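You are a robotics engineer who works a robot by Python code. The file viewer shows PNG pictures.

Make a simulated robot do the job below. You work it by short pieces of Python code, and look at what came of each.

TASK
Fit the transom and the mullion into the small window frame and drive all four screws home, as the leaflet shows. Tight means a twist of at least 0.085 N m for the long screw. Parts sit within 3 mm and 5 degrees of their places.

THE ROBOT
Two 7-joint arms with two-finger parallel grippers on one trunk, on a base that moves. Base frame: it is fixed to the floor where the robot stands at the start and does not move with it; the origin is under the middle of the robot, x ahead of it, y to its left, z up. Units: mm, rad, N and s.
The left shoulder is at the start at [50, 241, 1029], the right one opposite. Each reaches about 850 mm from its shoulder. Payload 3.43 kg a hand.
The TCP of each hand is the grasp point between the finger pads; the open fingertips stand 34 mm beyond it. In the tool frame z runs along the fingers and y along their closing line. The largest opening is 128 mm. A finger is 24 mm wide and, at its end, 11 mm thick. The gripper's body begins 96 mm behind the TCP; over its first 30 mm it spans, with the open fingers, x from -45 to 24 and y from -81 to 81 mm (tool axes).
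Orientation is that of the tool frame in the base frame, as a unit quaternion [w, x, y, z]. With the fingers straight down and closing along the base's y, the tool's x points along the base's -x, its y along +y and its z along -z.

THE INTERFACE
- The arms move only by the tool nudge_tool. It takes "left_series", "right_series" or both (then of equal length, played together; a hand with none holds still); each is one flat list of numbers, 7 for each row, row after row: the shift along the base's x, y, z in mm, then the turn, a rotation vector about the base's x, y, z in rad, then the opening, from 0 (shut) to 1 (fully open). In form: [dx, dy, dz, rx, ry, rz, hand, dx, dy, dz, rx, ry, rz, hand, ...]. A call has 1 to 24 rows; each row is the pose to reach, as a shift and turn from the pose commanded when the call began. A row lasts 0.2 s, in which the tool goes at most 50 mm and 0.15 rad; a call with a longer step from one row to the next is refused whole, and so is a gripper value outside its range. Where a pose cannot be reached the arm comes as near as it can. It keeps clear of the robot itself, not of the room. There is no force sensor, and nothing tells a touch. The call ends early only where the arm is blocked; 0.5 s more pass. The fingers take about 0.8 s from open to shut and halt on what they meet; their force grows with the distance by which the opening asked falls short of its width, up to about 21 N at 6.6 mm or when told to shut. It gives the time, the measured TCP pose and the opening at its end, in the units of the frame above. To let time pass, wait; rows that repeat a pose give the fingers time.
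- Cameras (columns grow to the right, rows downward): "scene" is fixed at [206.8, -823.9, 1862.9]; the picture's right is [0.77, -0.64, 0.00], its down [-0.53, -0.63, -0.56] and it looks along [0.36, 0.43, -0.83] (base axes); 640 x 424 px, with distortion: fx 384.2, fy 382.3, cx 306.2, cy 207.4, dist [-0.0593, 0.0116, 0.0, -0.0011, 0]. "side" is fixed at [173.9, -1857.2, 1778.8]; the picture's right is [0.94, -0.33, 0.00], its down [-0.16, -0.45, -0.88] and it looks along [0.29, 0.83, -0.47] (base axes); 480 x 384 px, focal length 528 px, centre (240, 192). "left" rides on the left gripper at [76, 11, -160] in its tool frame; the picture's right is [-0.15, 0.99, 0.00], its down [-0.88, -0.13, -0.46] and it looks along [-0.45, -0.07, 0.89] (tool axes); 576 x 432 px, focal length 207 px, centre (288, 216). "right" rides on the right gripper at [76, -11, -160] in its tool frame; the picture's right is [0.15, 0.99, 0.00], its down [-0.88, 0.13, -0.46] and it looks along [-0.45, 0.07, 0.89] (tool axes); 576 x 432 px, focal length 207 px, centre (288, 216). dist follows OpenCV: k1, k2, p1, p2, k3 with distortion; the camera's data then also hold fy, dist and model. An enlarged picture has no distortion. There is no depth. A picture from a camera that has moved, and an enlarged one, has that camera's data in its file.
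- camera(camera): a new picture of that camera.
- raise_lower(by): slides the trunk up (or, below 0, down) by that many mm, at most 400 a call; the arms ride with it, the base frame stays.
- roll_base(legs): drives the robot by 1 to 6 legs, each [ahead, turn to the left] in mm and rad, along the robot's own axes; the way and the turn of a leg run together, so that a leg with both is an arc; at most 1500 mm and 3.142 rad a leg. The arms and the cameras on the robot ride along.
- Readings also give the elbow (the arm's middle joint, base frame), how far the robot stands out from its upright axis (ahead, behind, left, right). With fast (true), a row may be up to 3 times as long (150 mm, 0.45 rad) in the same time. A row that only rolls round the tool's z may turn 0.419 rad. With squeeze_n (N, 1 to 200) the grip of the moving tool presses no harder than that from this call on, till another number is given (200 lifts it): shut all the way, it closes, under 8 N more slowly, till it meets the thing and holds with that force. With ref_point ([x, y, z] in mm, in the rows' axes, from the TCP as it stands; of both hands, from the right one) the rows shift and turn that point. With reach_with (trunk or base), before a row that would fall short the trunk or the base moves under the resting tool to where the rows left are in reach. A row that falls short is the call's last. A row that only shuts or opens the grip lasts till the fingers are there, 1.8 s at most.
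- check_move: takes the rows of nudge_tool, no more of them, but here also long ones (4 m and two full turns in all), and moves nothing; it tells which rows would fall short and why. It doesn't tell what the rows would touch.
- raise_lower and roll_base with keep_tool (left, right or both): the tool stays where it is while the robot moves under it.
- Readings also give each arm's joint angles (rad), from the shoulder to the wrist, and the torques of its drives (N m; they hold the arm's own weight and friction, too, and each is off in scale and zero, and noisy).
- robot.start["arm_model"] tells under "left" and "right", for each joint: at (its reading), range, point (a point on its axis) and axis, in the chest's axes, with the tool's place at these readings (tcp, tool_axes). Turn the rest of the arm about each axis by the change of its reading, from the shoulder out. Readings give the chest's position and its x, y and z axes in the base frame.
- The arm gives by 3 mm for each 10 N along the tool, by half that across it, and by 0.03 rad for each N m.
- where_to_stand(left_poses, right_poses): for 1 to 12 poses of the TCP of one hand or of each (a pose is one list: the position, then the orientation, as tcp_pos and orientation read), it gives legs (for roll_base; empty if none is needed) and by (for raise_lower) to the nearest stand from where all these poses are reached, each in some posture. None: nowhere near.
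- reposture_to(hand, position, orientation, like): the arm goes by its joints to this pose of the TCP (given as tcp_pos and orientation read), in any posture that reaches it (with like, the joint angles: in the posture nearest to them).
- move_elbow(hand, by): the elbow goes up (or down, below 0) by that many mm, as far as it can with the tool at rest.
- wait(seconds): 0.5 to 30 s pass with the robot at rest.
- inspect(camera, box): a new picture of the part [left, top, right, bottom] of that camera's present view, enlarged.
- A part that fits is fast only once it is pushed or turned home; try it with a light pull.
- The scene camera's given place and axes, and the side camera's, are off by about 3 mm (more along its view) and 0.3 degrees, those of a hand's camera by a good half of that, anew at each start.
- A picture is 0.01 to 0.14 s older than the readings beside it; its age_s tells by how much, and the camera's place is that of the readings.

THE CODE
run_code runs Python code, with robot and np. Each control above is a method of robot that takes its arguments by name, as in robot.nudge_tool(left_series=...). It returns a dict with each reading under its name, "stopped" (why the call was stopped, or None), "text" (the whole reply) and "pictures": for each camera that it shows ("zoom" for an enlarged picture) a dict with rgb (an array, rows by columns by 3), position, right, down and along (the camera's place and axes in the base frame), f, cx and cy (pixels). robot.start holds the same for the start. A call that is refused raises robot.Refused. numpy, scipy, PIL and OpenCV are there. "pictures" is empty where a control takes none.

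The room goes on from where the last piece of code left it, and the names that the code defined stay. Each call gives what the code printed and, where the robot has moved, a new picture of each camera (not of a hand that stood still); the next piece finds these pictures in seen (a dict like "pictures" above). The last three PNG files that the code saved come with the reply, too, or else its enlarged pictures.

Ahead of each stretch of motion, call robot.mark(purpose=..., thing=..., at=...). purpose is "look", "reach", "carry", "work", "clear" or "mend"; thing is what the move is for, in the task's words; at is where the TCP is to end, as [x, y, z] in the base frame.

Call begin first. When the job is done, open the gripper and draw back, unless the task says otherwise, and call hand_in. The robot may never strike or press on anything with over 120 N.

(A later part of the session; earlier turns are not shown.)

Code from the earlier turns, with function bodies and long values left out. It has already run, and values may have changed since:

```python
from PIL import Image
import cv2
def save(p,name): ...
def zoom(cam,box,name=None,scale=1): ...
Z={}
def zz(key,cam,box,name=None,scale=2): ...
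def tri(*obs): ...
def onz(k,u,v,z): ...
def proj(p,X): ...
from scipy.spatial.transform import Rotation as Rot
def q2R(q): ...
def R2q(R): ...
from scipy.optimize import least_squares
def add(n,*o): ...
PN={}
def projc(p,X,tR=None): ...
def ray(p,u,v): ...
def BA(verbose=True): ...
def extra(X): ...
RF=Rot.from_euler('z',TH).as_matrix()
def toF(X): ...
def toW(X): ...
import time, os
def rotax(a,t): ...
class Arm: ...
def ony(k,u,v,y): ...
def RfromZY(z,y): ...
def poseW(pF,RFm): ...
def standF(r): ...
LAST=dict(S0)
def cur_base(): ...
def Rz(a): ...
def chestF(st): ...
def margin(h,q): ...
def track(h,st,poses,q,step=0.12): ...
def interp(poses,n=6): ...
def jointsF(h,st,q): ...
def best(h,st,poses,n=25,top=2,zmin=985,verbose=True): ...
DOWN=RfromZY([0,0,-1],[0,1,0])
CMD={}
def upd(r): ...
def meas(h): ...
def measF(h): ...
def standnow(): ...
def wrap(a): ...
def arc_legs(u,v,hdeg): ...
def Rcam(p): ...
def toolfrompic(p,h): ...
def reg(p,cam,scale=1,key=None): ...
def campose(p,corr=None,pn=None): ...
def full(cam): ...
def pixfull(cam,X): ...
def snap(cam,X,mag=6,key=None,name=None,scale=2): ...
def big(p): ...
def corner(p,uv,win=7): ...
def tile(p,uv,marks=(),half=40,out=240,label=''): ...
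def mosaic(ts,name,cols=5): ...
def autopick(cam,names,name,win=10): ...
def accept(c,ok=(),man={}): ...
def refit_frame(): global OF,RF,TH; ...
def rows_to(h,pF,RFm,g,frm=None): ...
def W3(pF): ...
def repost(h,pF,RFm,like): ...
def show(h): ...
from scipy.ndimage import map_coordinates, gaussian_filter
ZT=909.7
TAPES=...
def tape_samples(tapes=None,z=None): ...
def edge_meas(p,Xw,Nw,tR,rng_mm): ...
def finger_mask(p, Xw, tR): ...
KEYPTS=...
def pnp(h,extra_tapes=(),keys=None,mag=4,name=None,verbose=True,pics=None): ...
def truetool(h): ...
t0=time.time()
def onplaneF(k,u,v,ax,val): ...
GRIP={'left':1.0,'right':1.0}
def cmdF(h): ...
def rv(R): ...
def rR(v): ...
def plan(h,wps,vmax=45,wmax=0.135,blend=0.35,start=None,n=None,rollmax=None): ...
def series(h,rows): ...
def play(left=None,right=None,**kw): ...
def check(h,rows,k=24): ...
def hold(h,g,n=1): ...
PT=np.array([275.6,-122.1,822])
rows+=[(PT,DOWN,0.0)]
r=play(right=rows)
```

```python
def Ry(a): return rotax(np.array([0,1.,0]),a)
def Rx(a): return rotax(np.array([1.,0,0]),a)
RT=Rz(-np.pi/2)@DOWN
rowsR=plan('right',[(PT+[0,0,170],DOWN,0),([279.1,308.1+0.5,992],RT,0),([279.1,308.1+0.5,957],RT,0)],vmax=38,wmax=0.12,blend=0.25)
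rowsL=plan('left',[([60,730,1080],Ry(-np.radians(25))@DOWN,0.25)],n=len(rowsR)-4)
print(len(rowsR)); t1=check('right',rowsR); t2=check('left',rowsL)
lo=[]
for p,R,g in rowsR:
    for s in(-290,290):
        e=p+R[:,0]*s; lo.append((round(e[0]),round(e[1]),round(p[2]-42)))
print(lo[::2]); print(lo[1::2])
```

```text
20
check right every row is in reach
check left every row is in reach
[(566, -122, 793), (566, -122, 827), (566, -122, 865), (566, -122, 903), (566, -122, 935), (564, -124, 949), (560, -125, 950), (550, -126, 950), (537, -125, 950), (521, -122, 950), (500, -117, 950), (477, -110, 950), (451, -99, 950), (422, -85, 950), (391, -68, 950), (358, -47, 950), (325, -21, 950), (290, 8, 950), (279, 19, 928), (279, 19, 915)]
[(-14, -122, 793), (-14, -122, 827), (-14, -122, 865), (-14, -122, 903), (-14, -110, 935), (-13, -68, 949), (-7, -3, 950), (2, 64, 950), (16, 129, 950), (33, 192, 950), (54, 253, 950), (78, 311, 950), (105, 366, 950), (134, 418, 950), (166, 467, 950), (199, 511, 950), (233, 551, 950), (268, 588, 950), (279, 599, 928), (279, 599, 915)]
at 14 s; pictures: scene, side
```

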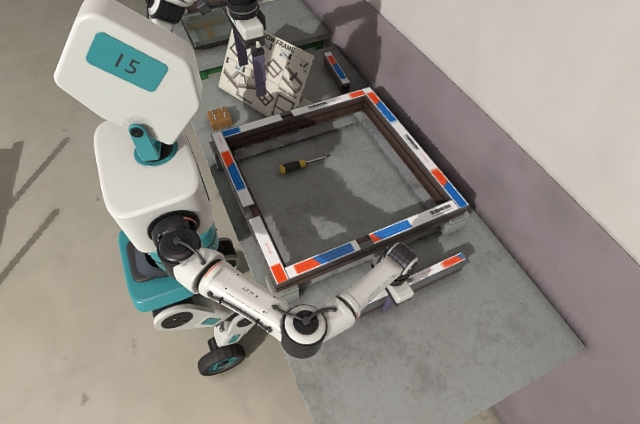

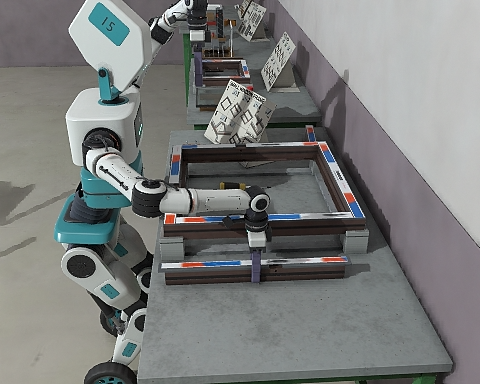

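```python
rowsR=plan('right',[(PT+[0,0,170],DOWN,0),([279.1,308.6,992],RT,0),([279.1,308.6,964],RT,0)],vmax=34,wmax=0.11,blend=0.25,n=24)
rowsL=plan('left',[([60,730,1080],Ry(-np.radians(25))@DOWN,0.25)],n=16)
robot.mark(purpose='carry',thing='transom',at=W3([279.1,308.6,896.5]))
r=play(left=rowsL,right=rowsR); show('right'); show('left')
pnp('left')
snap('scene',toW([279,30,940]),6,'sa','a.png'); snap('scene',toW([279,590,940]),6,'sb','b.png'); snap('left',toW([279,590,940]),5,'la','c.png');
```

```text
right t=19.4 pos [279.  309.3 964. ] gap 39.9 q [ 1.79  0.09 -1.66  1.18 -1.34  1.59 -0.49] elbow [ 123.   50. 1189.] | meas-cmd [-0.1  0.7  0. ] [0.003 0.    0.001] tq [18.33, 0.28, 7.78, -1.84, 0.1, -0.05, -0.02] chest [262.3, -109.6, 1123.2]
left t=19.4 pos [  60.2  727.8 1080.7] gap 31.6 q [ 2.47  1.8  -1.6   2.27  1.78 -1.96  0.52] elbow [-213.  849. 1083.] | meas-cmd [ 0.2 -2.2  0.7] [-0.002  0.007 -0.004] tq [3.19, -7.66, 4.0, -1.41, 0.05, 0.24, 0.12] chest [262.3, -109.6, 1123.2]
pnp left N 467 med 0.09 pn [ 0.7  -2.42 -0.99] [ 0.001 -0.001 -0.   ] sd [0.3  0.23 0.44] [0.001 0.001 0.001]
   true [  59.3   727.69 1079.89] true-meas [-0.85 -0.15 -0.81] [ 0.001 -0.002  0.002] true-cmd [-0.7  -2.31 -0.11] [-0.001  0.005 -0.002]
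at 19 s; pictures: scene, right, left, side, a.png, b.png, c.png
```

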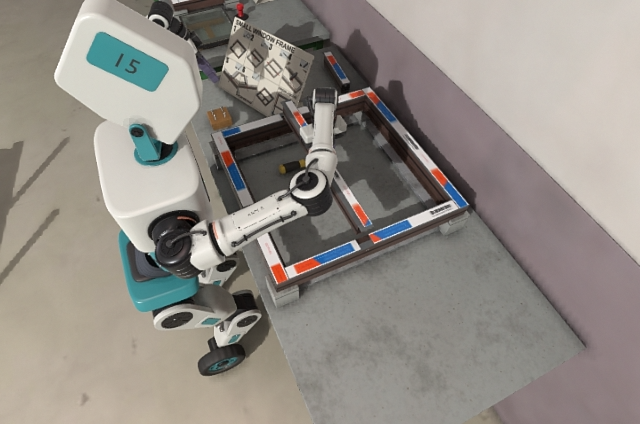

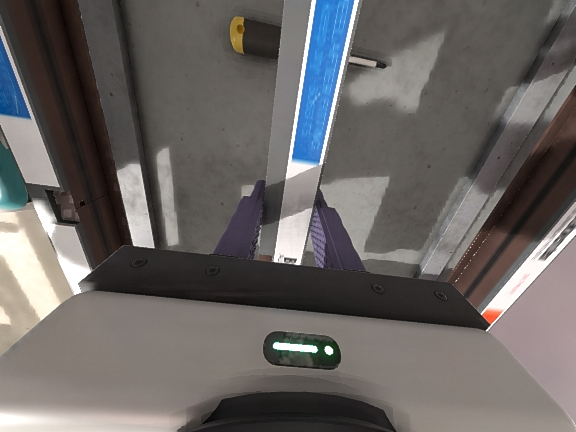

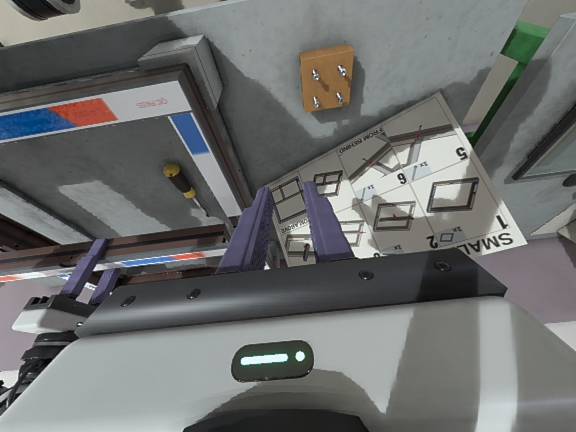

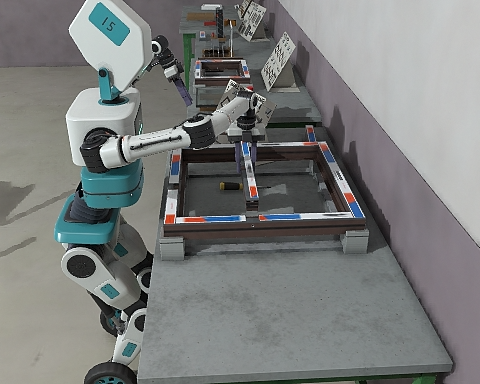

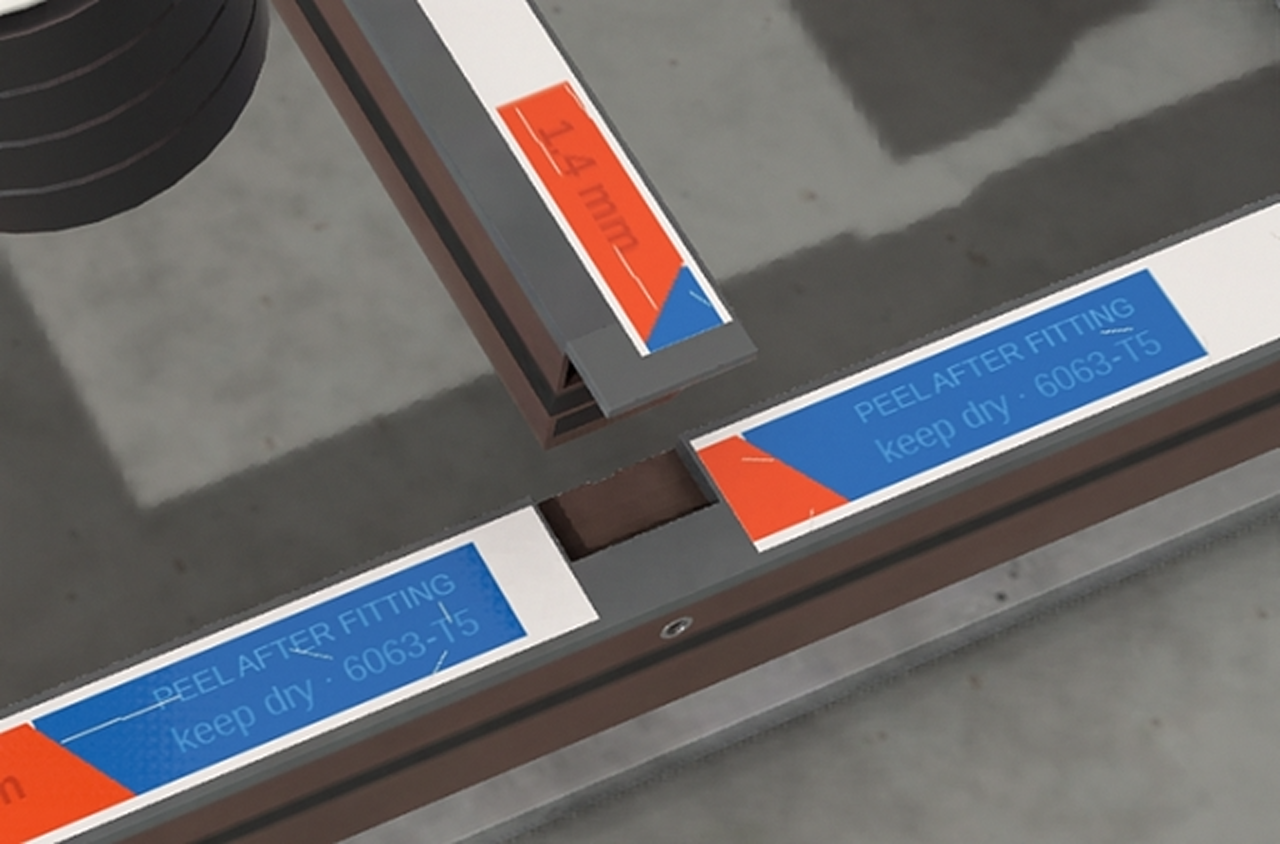

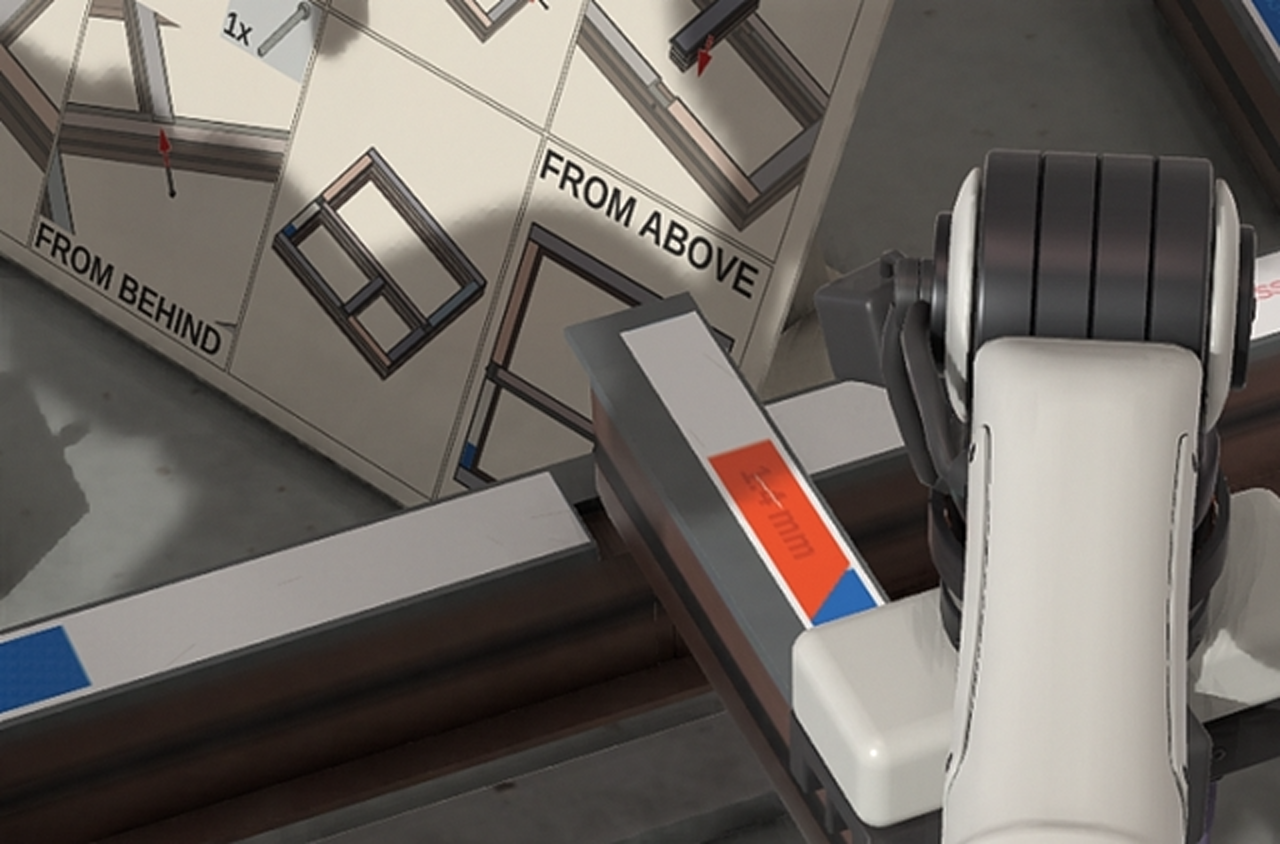

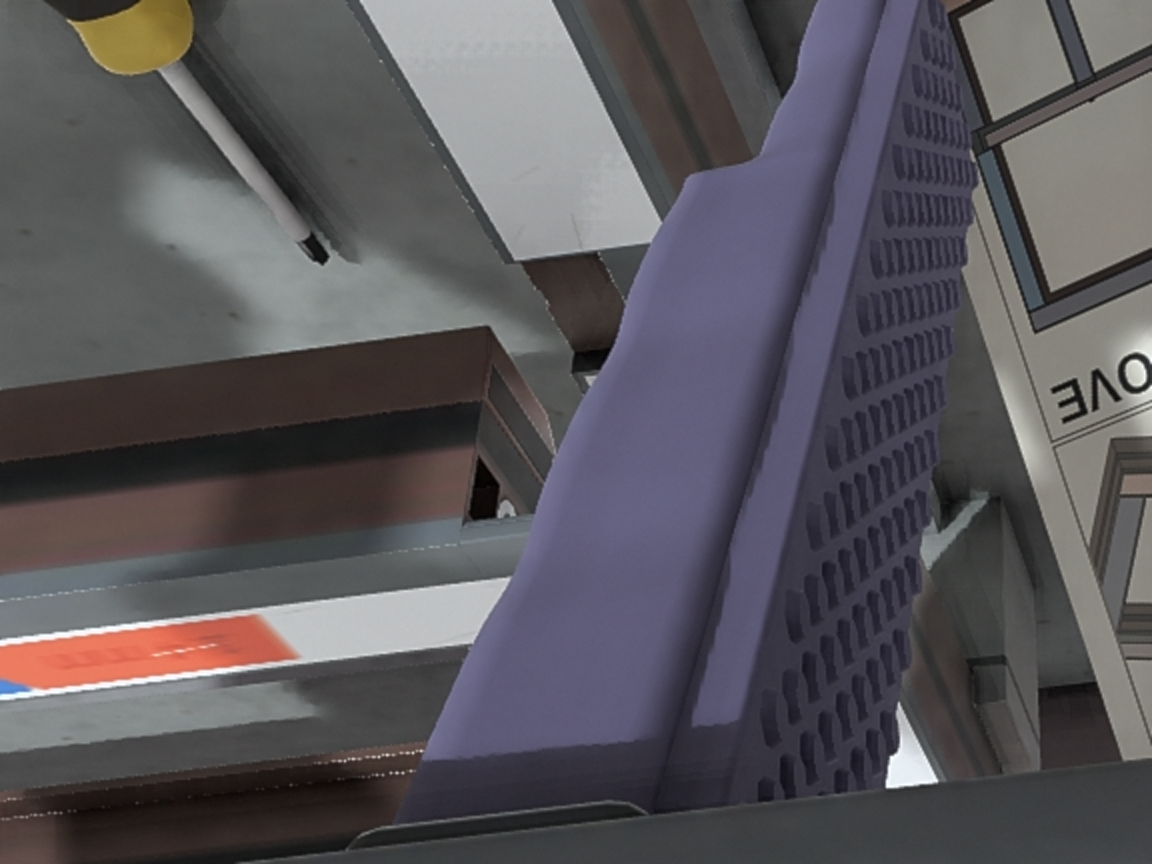

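```python
def fit_obj(tapes,p0,R0,pics,sig=(3,3,3,.003,.01,.01),name=None,rms=(4,1.5,0.8)):
    S=tape_samples(tapes); x=np.zeros(6); sig=np.array(sig,float)
    def pts(x,idx=slice(None)):
        R=rR(x[3:])@R0; return toW(S[idx,:3]@R.T+p0+x[:3]),S[idx,3:]@R.T@RF.T
    for rm in rms:
        Xw,Nw=pts(x); M=[]
        for p in pics:
            tR=campose(p); idx=np.where(~finger_mask(p,Xw,tR))[0]; o=edge_meas(p,Xw[idx],Nw[idx],tR,rm)
            if o: M.append((p,idx[[a[0] for a in o]],np.array([a[1] for a in o]),np.array([a[2] for a in o]),tR))
        def res(x):
            r=[]
            for p,idx,uv,n,tR in M:
                e=(((projc(p,pts(x,idx)[0],tR)+0.5)/p['scale']-0.5-uv)*n).sum(1); c=0.6 if rm<1 else 1.2
                r.append(np.sign(e)*c*np.sqrt(np.log1p((e/c)**2))/(0.35*max(1,np.sqrt(len(e)/15))))
            return np.concatenate(r+[x/sig])
        sol=least_squares(res,x,x_scale=sig); x=sol.x
    sd=np.sqrt(np.diag(np.linalg.inv(sol.jac.T@sol.jac)))
    print('obj',(p0+x[:3]).round(2),x[3:].round(4),'sd',sd[:3].round(2),sd[3:].round(4),[(p['cam'],len(i),float(np.median(np.abs((((projc(p,pts(x,i)[0],tR)+0.5)/p['scale']-0.5-uv)*n).sum(1))).round(2))) for p,i,uv,n,tR in M])
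    if name:
        ims=[]
        for p,idx,uv,n,tR in M:
            im=np.asarray(p['rgb']).astype(np.uint8).copy()
            for q in uv: cv2.circle(im,(int(round(q[0])),int(round(q[1]))),1,(0,255,0),-1)
            ims.append(cv2.resize(im,(432,324)))
        mosaic(ims,name,3)
    return p0+x[:3],rR(x[3:])@R0
# transom model: origin at top centre, x across (to the back), y along
TTAPE=[(-5.95,18.0,-280.25,280.25,0.0)]
pnp('right')
pics=[Z['sa'],Z['sb'],Z['la'],snap('side',toW([279,60,977]),6),snap('left',toW([279,400,977]),4),snap('right',toW([279,400,977]),3)]
pT,RTr=fit_obj(TTAPE,np.array([279.1,308.1,977]),np.eye(3),pics,sig=(3,3,3,.01,.003,.01),name='a.png')
for s in(-290,290): print(pT+RTr@[0,s,0])
# reference: do the fixed cameras agree with the frame model?
fp=[snap('scene',toW([279,18,ZT]),6),snap('scene',toW([230,598,ZT]),6),snap('side',toW([279,18,ZT]),6)]
for p in fp: fit_obj(TAPES,np.zeros(3),np.eye(3),[p],sig=(1,1,.01,1e-6,1e-6,1e-6),rms=(1.5,.8))
```

```text
pnp right N 159 med 0.26 pn [-0.84  2.03 -1.17] [ 0.001 -0.001 -0.001] sd [0.25 0.2  0.05] [0.001 0.001 0.001]
   true [279.64 308.65 965.26] true-meas [ 0.62 -0.62  1.26] [-0.    -0.002 -0.   ] true-cmd [0.54 0.05 1.26] [ 0.002 -0.002  0.001]
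obj [279.79 310.1  976.48] [ 0.001 -0.01   0.001] sd [0.04 0.3  0.1 ] [0.001 0.002 0.   ] [('scene', 66, 0.09), ('scene', 96, 0.09), ('left', 53, 0.12), ('side', 173, 0.12), ('left', 140, 0.42), ('right', 48, 0.91)]
[280.187  20.103 976.265]
[279.398 600.103 976.688]
obj [-0.16  0.04  0.  ] [ 0. -0.  0.] sd [0.16 0.05 0.01] [0. 0. 0.] [('scene', 218, 0.21)]
obj [0.09 0.4  0.  ] [ 0. -0.  0.] sd [0.12 0.1  0.01] [0. 0. 0.] [('scene', 236, 0.12)]
obj [ 0.01 -0.05  0.  ] [ 0.  0. -0.] sd [0.15 0.11 0.01] [0. 0. 0.] [('side', 148, 0.17)]
at 19 s; pictures: a.png
```

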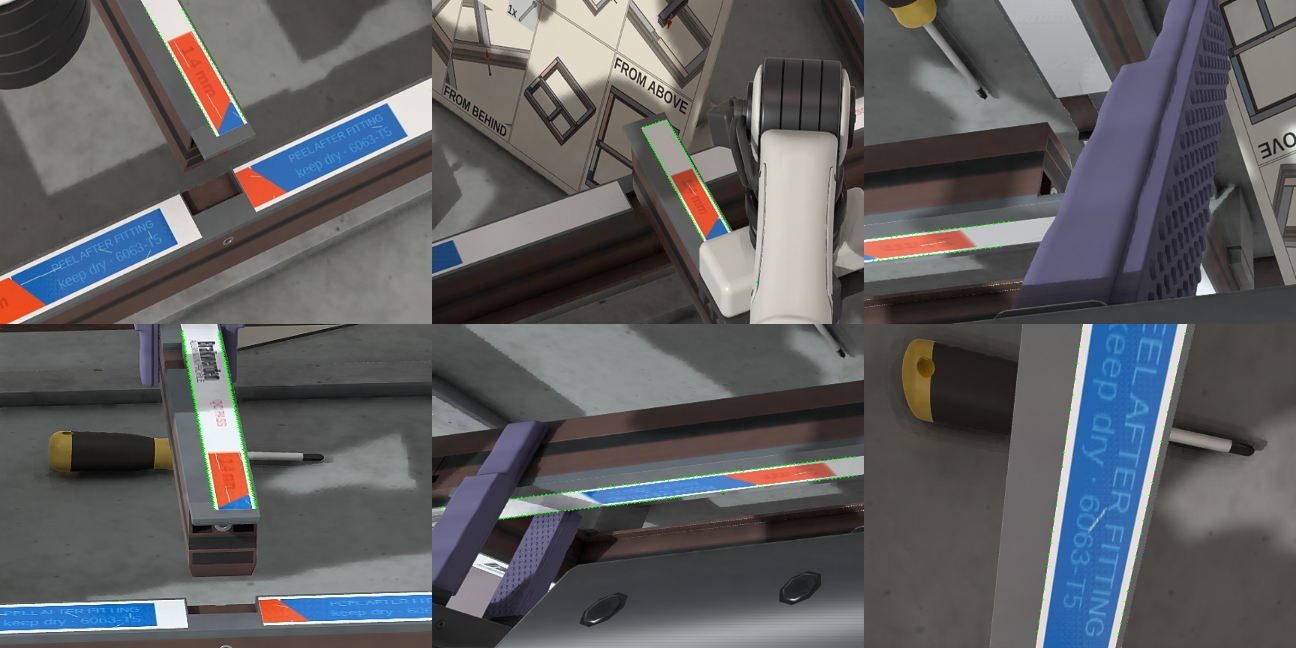

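```python
pd=snap('side',toW([279,25,945]),6,'da','a.png')
ts=[]
for mp,uv in(([18.0,-280.25,0],(732,320)),([-5.95,-280.25,0],(645,356))):
    X=toW(pT+RTr@mp); c1=corner(Z['sa'],uv,4); c2=corner(pd,projc(pd,X),4)
    ts+=[tile(Z['sa'],c1,[(c1,(255,0,255)),(projc('sa',X),(0,255,0))],half=20),tile(pd,c2,[(c2,(255,0,255)),(projc(pd,X),(0,255,0))],half=20)]
    Y,e=tri(('sa',*c1),('da',*c2)); print(toF(Y),e,toF(X))
mosaic(ts,'b.png',4)
pT2,RT2=fit_obj(TTAPE,np.array([279.1,308.1,977]),np.eye(3),[Z['sa'],Z['sb'],pics[3],pd],sig=(3,3,3,.005,.002,.01))
pT2,RT2=fit_obj(TTAPE,np.array([279.1,308.1,977]),np.eye(3),[Z['sa'],Z['sb'],pics[3],pd,Z['la']],sig=(3,3,3,.005,.002,.01))
```

```text
[298.171  28.45  977.3  ] [0.2, 0.2] [298.173  29.878 976.446]
[273.675  28.125 977.5  ] [0.0, 0.0] [274.224  29.845 976.214]
obj [279.56 309.09 977.13] [ 0.002 -0.002  0.002] sd [0.16 1.04 0.39] [0.002 0.002 0.001] [('scene', 66, 0.19), ('scene', 96, 0.15), ('side', 172, 0.17), ('side', 98, 0.16)]
obj [279.73 310.09 976.69] [ 0.    -0.004  0.001] sd [0.05 0.29 0.11] [0.001 0.002 0.   ] [('scene', 66, 0.16), ('scene', 96, 0.13), ('side', 172, 0.15), ('side', 99, 0.15), ('left', 54, 0.24)]
at 19 s; pictures: a.png, b.png
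```

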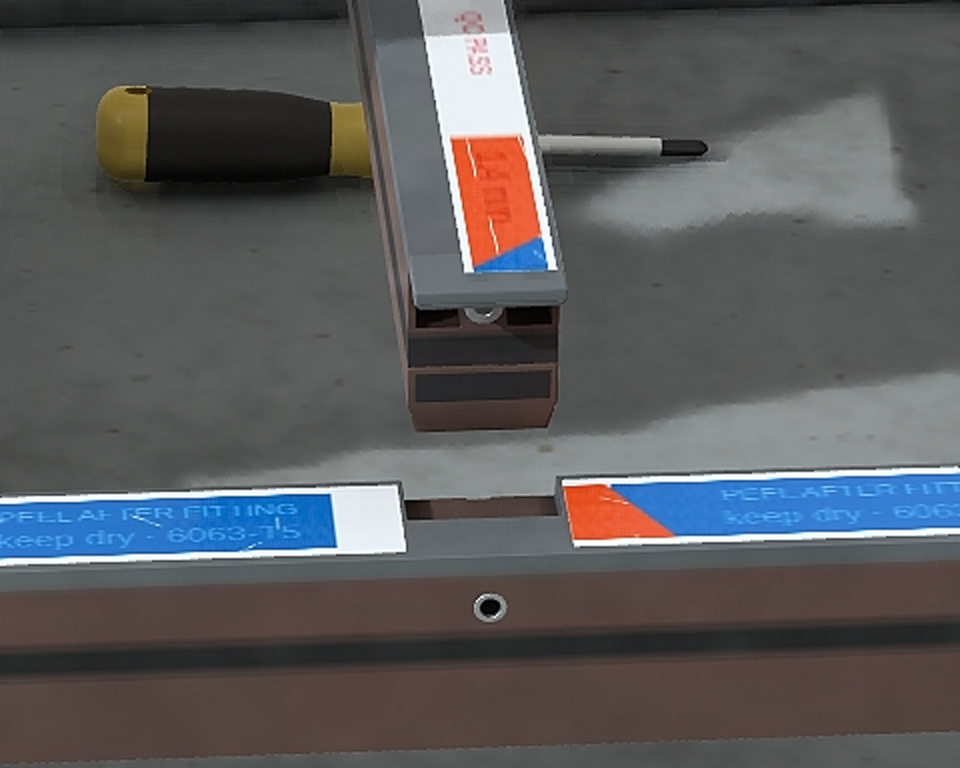

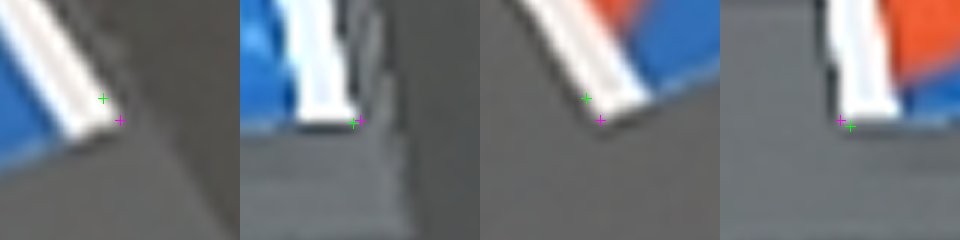

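```python
p,R=cmdF('right'); R2=Rz(-0.0014)@R; p2=p+[-0.55,-0.7,0]
rows=plan('right',[(p2+[0,0,-6],R2,0),(p2+[0,0,-68.5],R2,0)],vmax=9,blend=0.3)
print(len(rows)); r=play(right=rows); show('right')
pnp('right')
snap('scene',toW([279,30,910]),6,'sa','a.png'); snap('scene',toW([279,590,910]),6,'sb','b.png'); snap('side',toW([279,25,910]),6,'da','c.png')
pT,RTr=fit_obj(TTAPE,np.array([279.1,308.1,909.7]),np.eye(3),[Z['sa'],Z['sb'],Z['da']],sig=(3,1,3,.005,.002,.01))
```

```text
10
right t=21.6 pos [277.6 308.1 896.6] gap 39.9 q [ 1.68  0.1  -1.71  1.22 -1.42  1.48 -0.46] elbow [ 127.   50. 1158.] | meas-cmd [-1.   0.2  1.1] [ 0.003  0.    -0.   ] tq [17.4, 0.2, 7.39, -1.47, -0.05, 0.13, -0.06] chest [262.4, -109.6, 1123.2]
pnp: no edges
obj [278.67 307.94 909.31] [ 0.001 -0.001 -0.   ] sd [0.14 0.82 0.37] [0.002 0.002 0.001] [('scene', 87, 0.19), ('scene', 102, 0.17), ('side', 137, 0.15)]
at 22 s; pictures: scene, right, side, a.png, b.png, c.png
```

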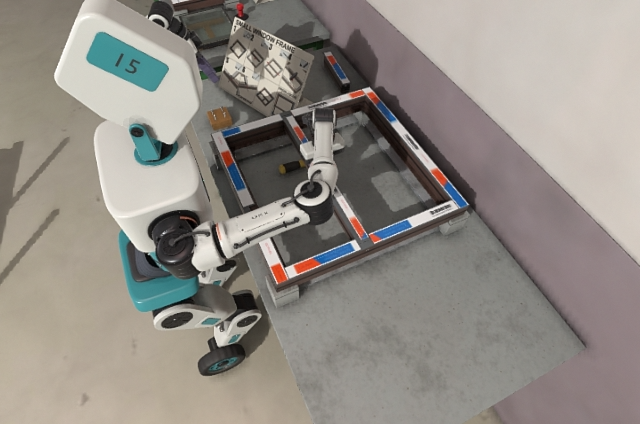

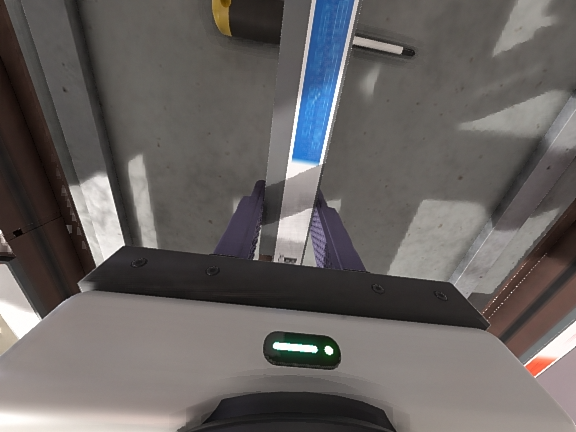

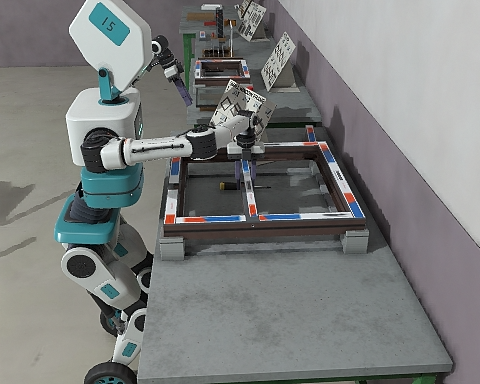

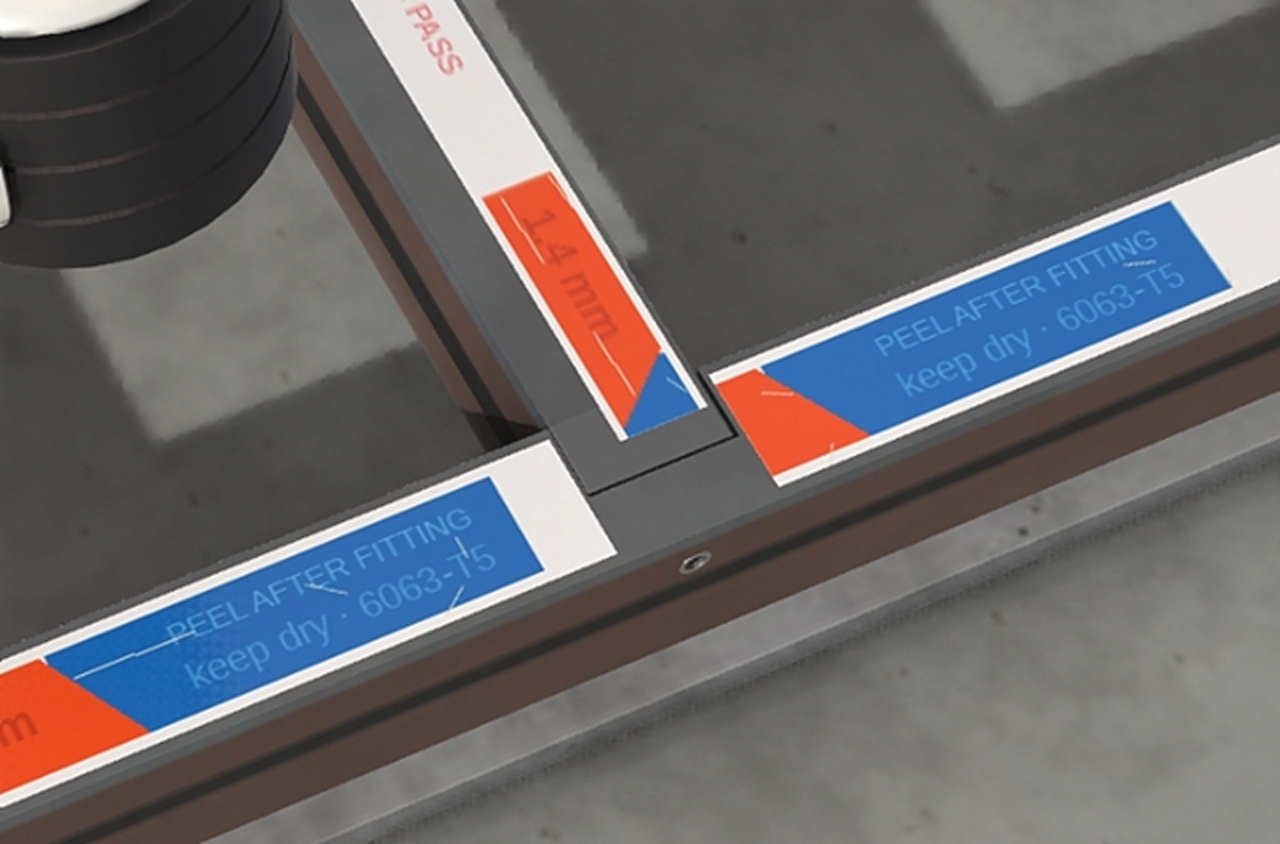

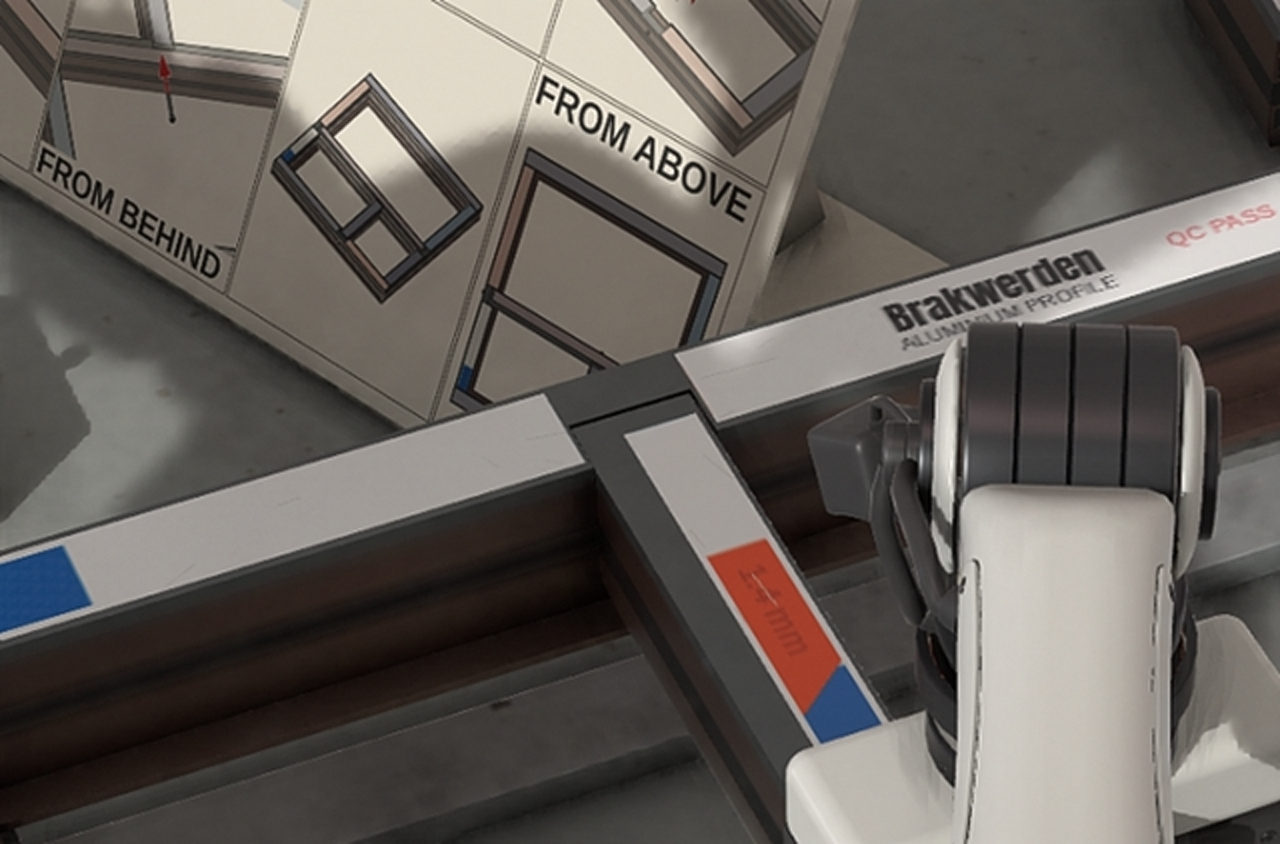

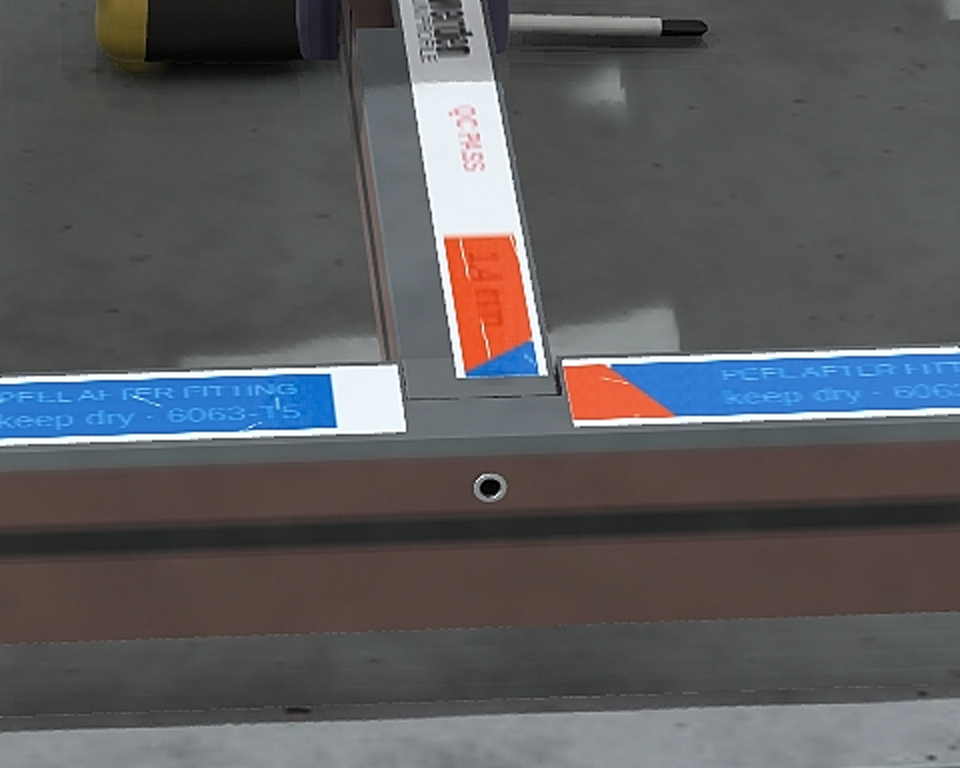

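```python
snap('side',toW([279,308,1030]),4,'dg','a.png')
snap('side',toW([0,730,1200]),4,'dg2','b.png')
snap('left',toW([69,808,828]),6,'Lblock2','c.png');
```

```text
at 22 s; pictures: a.png, b.png, c.png
```

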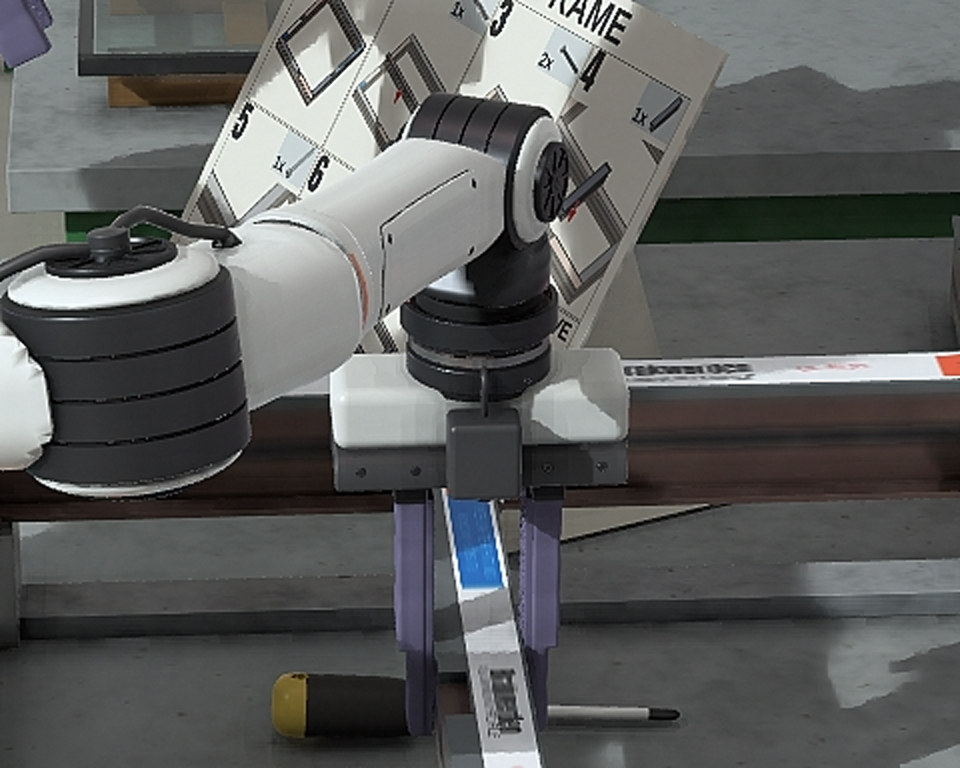

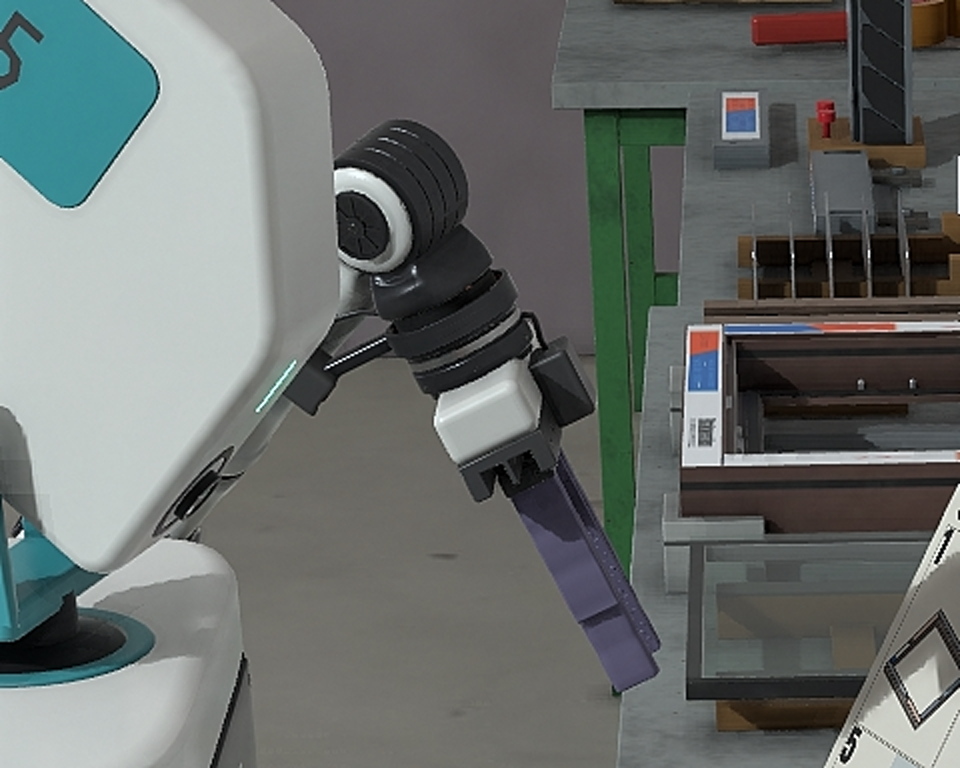

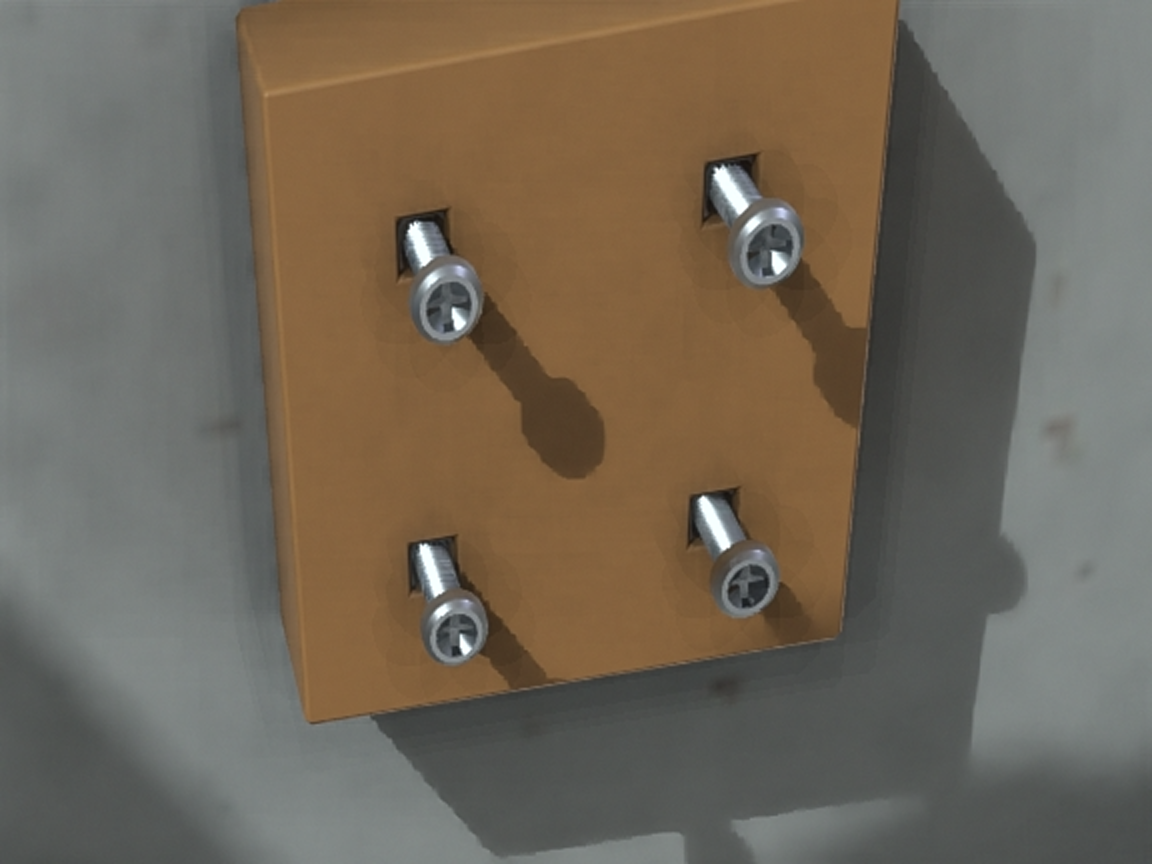

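```python
TAPES.append((278.7-5.95,278.7+18.0,308-280.25,308+280.25,909.5))
pnp('left')
SC={}
for n,o in {'a':((769,251),(749,299),(158,104)),'b':((749,587),(709,521),(266,74)),'c':((448,307),(543,332),(190,176)),'d':((456,636),(511,552),(300,146))}.items():
    X,e=tri(('Lblock2',*o[0]),('Lblock',*o[1]),('s5',*o[2])); SC[n]=toF(X); print(n,SC[n].round(2),e)
print('block top',toF(tri(('Lblock2',266,97),('Lblock',396,250),('s5',167,273))[0]),toF(tri(('Lblock2',841,638),('Lblock',711,611),('s5',314,76))[0]))
print('holes',[onplaneF('Lblock2',*uv,2,814) for uv in((425,243),(729,189),(433,565),(713,517))])
k='Lblock2'; print('head dia',np.linalg.norm(onplaneF(k,411,298,2,834.5)-onplaneF(k,484,298,2,834.5)),'recess',np.linalg.norm(onplaneF(k,425,308,2,837)-onplaneF(k,472,306,2,837)),'top',np.linalg.norm(onplaneF(k,419,308,2,837)-onplaneF(k,479,306,2,837)))
print('leaflet',[toF(tri(('Lleaf',873,106),('sL',360,577),('dL',299,457))[0])])
def boxpts(lo,hi,n=(3,5,3)):
    return np.array([[x,y,z] for x in np.linspace(lo[0],hi[0],n[0]) for y in np.linspace(lo[1],hi[1],n[1]) for z in np.linspace(lo[2],hi[2],n[2])])
def handpts(gap,h='left'):
    g=gap/2; s=1 if h=='left' else -1
    F=np.vstack([boxpts([-12,g,-5],[12,g+11,34],(3,2,4)),boxpts([-12,-g-11,-5],[12,-g,34],(3,2,4))])
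    F2=np.vstack([boxpts([-12,g,-96],[12,g+17,-8],(2,2,6)),boxpts([-12,-g-17,-96],[12,-g,-8],(2,2,6))])
    B=np.vstack([boxpts([-24,-max(68,g+17),-152],[24,max(68,g+17),-96],(3,7,3)),boxpts([-45,-18,-152],[-24,18,-104],(2,3,3)),boxpts([70,s*11-18,-192],[104,s*11+18,-152],(2,2,2))])
    Wr=np.array([[r*np.cos(a),r*np.sin(a),z] for z,r in((-155,35),(-185,37),(-210,42),(-236,45),(-260,40),(-275,20)) for a in np.linspace(0,2*np.pi,12,endpoint=False)])
    return F,np.vstack([F2,B,Wr])
def dbox(X,lo,hi):
    d=np.maximum(np.array(lo)-X,X-np.array(hi)); return np.linalg.norm(np.maximum(d,0),axis=1)+np.minimum(d.max(1),0)
LF0=np.array([126.4,1032.5,780]); LFe=np.array([305.3,648.9,780])-LF0; LFw=np.linalg.norm(LFe); LFe/=LFw; LFs=np.array([261.9,1089.9,1044.4])-LF0; LFs-=LFe*(LFs@LFe); LFh=np.linalg.norm(LFs); LFs/=LFh; LFn=np.cross(LFe,LFs)
print(LFw,LFh,LFn)
OBST={'table':([-40,-490,740],[740,1108,780]),'wall':([745,-2000,0],[900,3000,2500]),'F':([-0.5,-1.3,850],[38,617.5,910]),'B':([600,-1.3,850],[639,617.5,910]),'R':([0,-1.3,850],[639,37.3,910]),'L':([0,579,850],[639,617.5,910]),
 'T':([258.7,20,854],[298.7,597,910]),'jFR':([-15,-15,780],[60,60,867]),'jFL':([-15,556,780],[60,632,867]),'jBR':([579,-15,780],[654,60,867]),'jBL':([579,556,780],[654,632,867]),'block':([30,770,780],[108,846,837.5]),'mullion':([595,750,780],[665,1005,835])}
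def clear_pts(X,skip=()):
    d={k:dbox(X,*b).min() for k,b in OBST.items() if k not in skip}
    Y=(X-LF0)@np.stack([LFe,LFs,LFn],1); d['leaf']=dbox(Y,[0,0,-6],[LFw,LFh,0]).min()
    d['leafback']=dbox(Y,[60,0,-140],[LFw-60,200,0]).min()
    k=min(d,key=d.get); return round(float(d[k]),1),k
def clearance(p,R,gap,h='left',skip=()):
    F,B=handpts(gap,h); return clear_pts(F@R.T+p,skip),clear_pts(B@R.T+p,skip)
def screwR(d,side,e,al):
    """tool axes for a screw axis d (to its tip); e=0: hand lies toward -side, e=90: hand above"""
    d=np.array(d,float); side=np.array(side,float); w=side*np.cos(e)-np.array([0,0,1.])*np.sin(e)
    z=np.cos(al)*d+np.sin(al)*w; x=np.sin(al)*d-np.cos(al)*w; return np.stack([x,np.cross(z,x),z],1)
for al in(45,55,65):
    out=[]
    for e in(-10,0,10,70,80,90,100,110,120):
        R=screwR([0,-1,0],[1,0,0],np.radians(e),np.radians(al)); out.append((e,[clearance(np.array([279.2,617.5+s,893.7])-R@[6,0,27],R,14)[1] for s in(75,14)]))
    print(al,out)
```

```text
pnp left N 994 med 0.29 pn [ 0.45 -1.47 -0.21] [-0.    -0.002  0.   ] sd [0.25 0.17 0.38] [0.001 0.001 0.001]
   true [  58.81  728.51 1080.68] true-meas [-1.43  0.65 -0.12] [-0.    -0.003  0.003] true-cmd [-1.19 -1.49  0.68] [-0.002  0.004 -0.002]
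a [ 49.05 827.89 838.2 ] [0.3, 0.1, 0.2]
b [ 89.1  828.25 837.8 ] [0.1, 0.2, 0.2]
c [ 49.04 788.05 837.5 ] [0.1, 0.2, 0.1]
d [ 89.14 788.22 837.  ] [0.3, 0.5, 0.4]
block top [ 30.075 768.817 815.3  ] [109.117 848.189 814.4  ]
holes [array([ 49.32, 788.37, 814.  ]), array([ 49.3 , 828.05, 814.  ]), array([ 89.53, 788.17, 814.  ]), array([ 89.41, 828.25, 814.  ])]
head dia 9.299059092187822 recess 5.940210433983048 top 7.578522283400732
leaflet [array([ 126.176, 1028.93 ,  781.5  ])]
423.26607470951416 302.5471921099618 [-0.792 -0.369  0.486]
45 [(-10, [(-8.1, 'block'), (-16.5, 'block')]), (0, [(20.1, 'block'), (11.2, 'block')]), (10, [(25.9, 'block'), (34.5, 'L')]), (70, [(28.4, 'leaf'), (34.6, 'L')]), (80, [(13.1, 'leaf'), (35.4, 'L')]), (90, [(-2.0, 'leaf'), (20.5, 'leaf')]), (100, [(-1.6, 'leaf'), (4.9, 'leaf')]), (110, [(-9.2, 'leafback'), (-1.5, 'leaf')]), (120, [(-20.5, 'leafback'), (-8.3, 'leafback')])]
55 [(-10, [(-16.2, 'block'), (-23.4, 'block')]), (0, [(11.4, 'block'), (11.2, 'block')]), (10, [(17.2, 'block'), (29.2, 'L')]), (70, [(46.2, 'leaf'), (29.7, 'L')]), (80, [(28.9, 'leaf'), (31.2, 'L')]), (90, [(11.5, 'leaf'), (33.2, 'L')]), (100, [(-2.3, 'leaf'), (17.0, 'leaf')]), (110, [(-2.7, 'leaf'), (-2.5, 'leaf')]), (120, [(-5.8, 'leafback'), (-2.5, 'leaf')])]
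65 [(-10, [(-24.8, 'block'), (-6.4, 'block')]), (0, [(11.2, 'block'), (0.8, 'L')]), (10, [(17.1, 'block'), (0.8, 'L')]), (70, [(52.0, 'leaf'), (24.6, 'L')]), (80, [(44.2, 'leaf'), (26.9, 'L')]), (90, [(24.8, 'leaf'), (29.5, 'L')]), (100, [(5.5, 'leaf'), (26.9, 'L')]), (110, [(-3.0, 'leaf'), (9.6, 'leaf')]), (120, [(-1.5, 'leaf'), (-3.0, 'leaf')])]
at 22 s; pictures: 161_zoom.png, 162_zoom.png, 163_zoom.png
```

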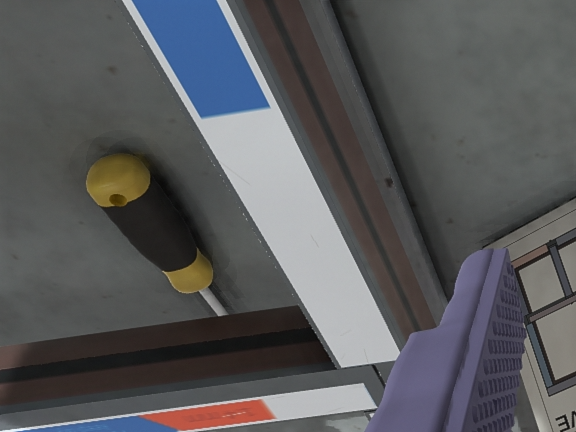

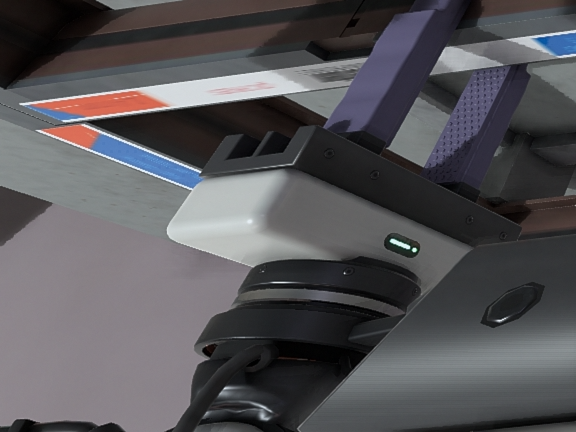

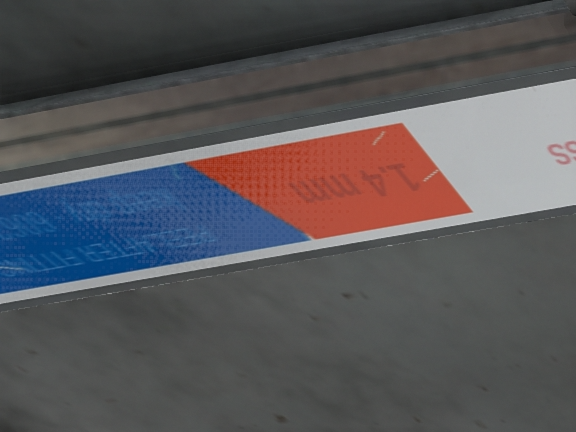

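```python
AL=np.radians(55); HP=np.array([6,0,27.])
RP=Ry(-AL)@DOWN
headc=np.array([49.1,788.1,835.6]); PG=headc-RP@HP
HL=np.array([279.25,617.5,893.7]); dL=np.array([0,-1.,0])
def Lpose(s,e,al=AL,hp=HP):
    R=screwR(dL,[1,0,0],np.radians(e),al); return HL-dL*s-R@hp,R
print(PG,clearance(PG,RP,26,skip=('block',)))
seq=[(PG+[0,0,35],RP),(PG,RP),(PG+[0,0,70],RP),Lpose(75,70),Lpose(14,70),Lpose(14,100),Lpose(14,50),Lpose(14,5)]
st=standnow(); o=track('left',st,interp([cmdF('left')]+seq,4),LAST['left_joint angles'])
for q,e in o[::4]: print(q.round(2),round(e,4),jointsF('left',st,q)[3].round(0))
check('left',[(p,R,0.2) for p,R in seq])
Image.fromarray(np.zeros((8,8,3),np.uint8)).save('a.png')
```

```text
[ 30.424 788.1   856.001] ((46.7, 'table'), (70.8, 'table'))
[ 2.47  1.81 -1.6   2.28  1.77 -1.96  0.51] 0.0001 [-217.  847. 1081.]
[ 1.38  2.54 -1.96  2.37  1.91 -0.2  -0.67] 0.0 [-426.  732. 1162.]
[ 1.44  2.48 -2.1   2.32  1.87 -0.13 -0.72] 0.0 [-418.  744. 1144.]
[ 1.11  2.54 -1.76  2.41  2.83 -0.12 -1.42] 0.0075 [-404.  733. 1229.]
check left every row is in reach
at 22 s; pictures: scene, side, a.png
```

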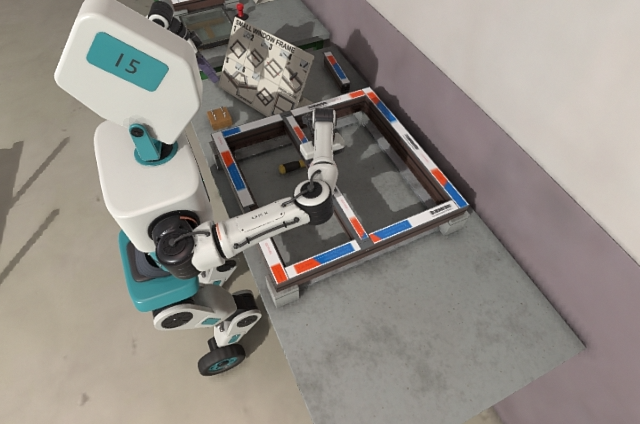

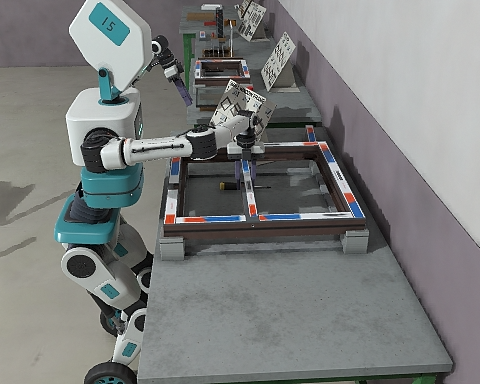

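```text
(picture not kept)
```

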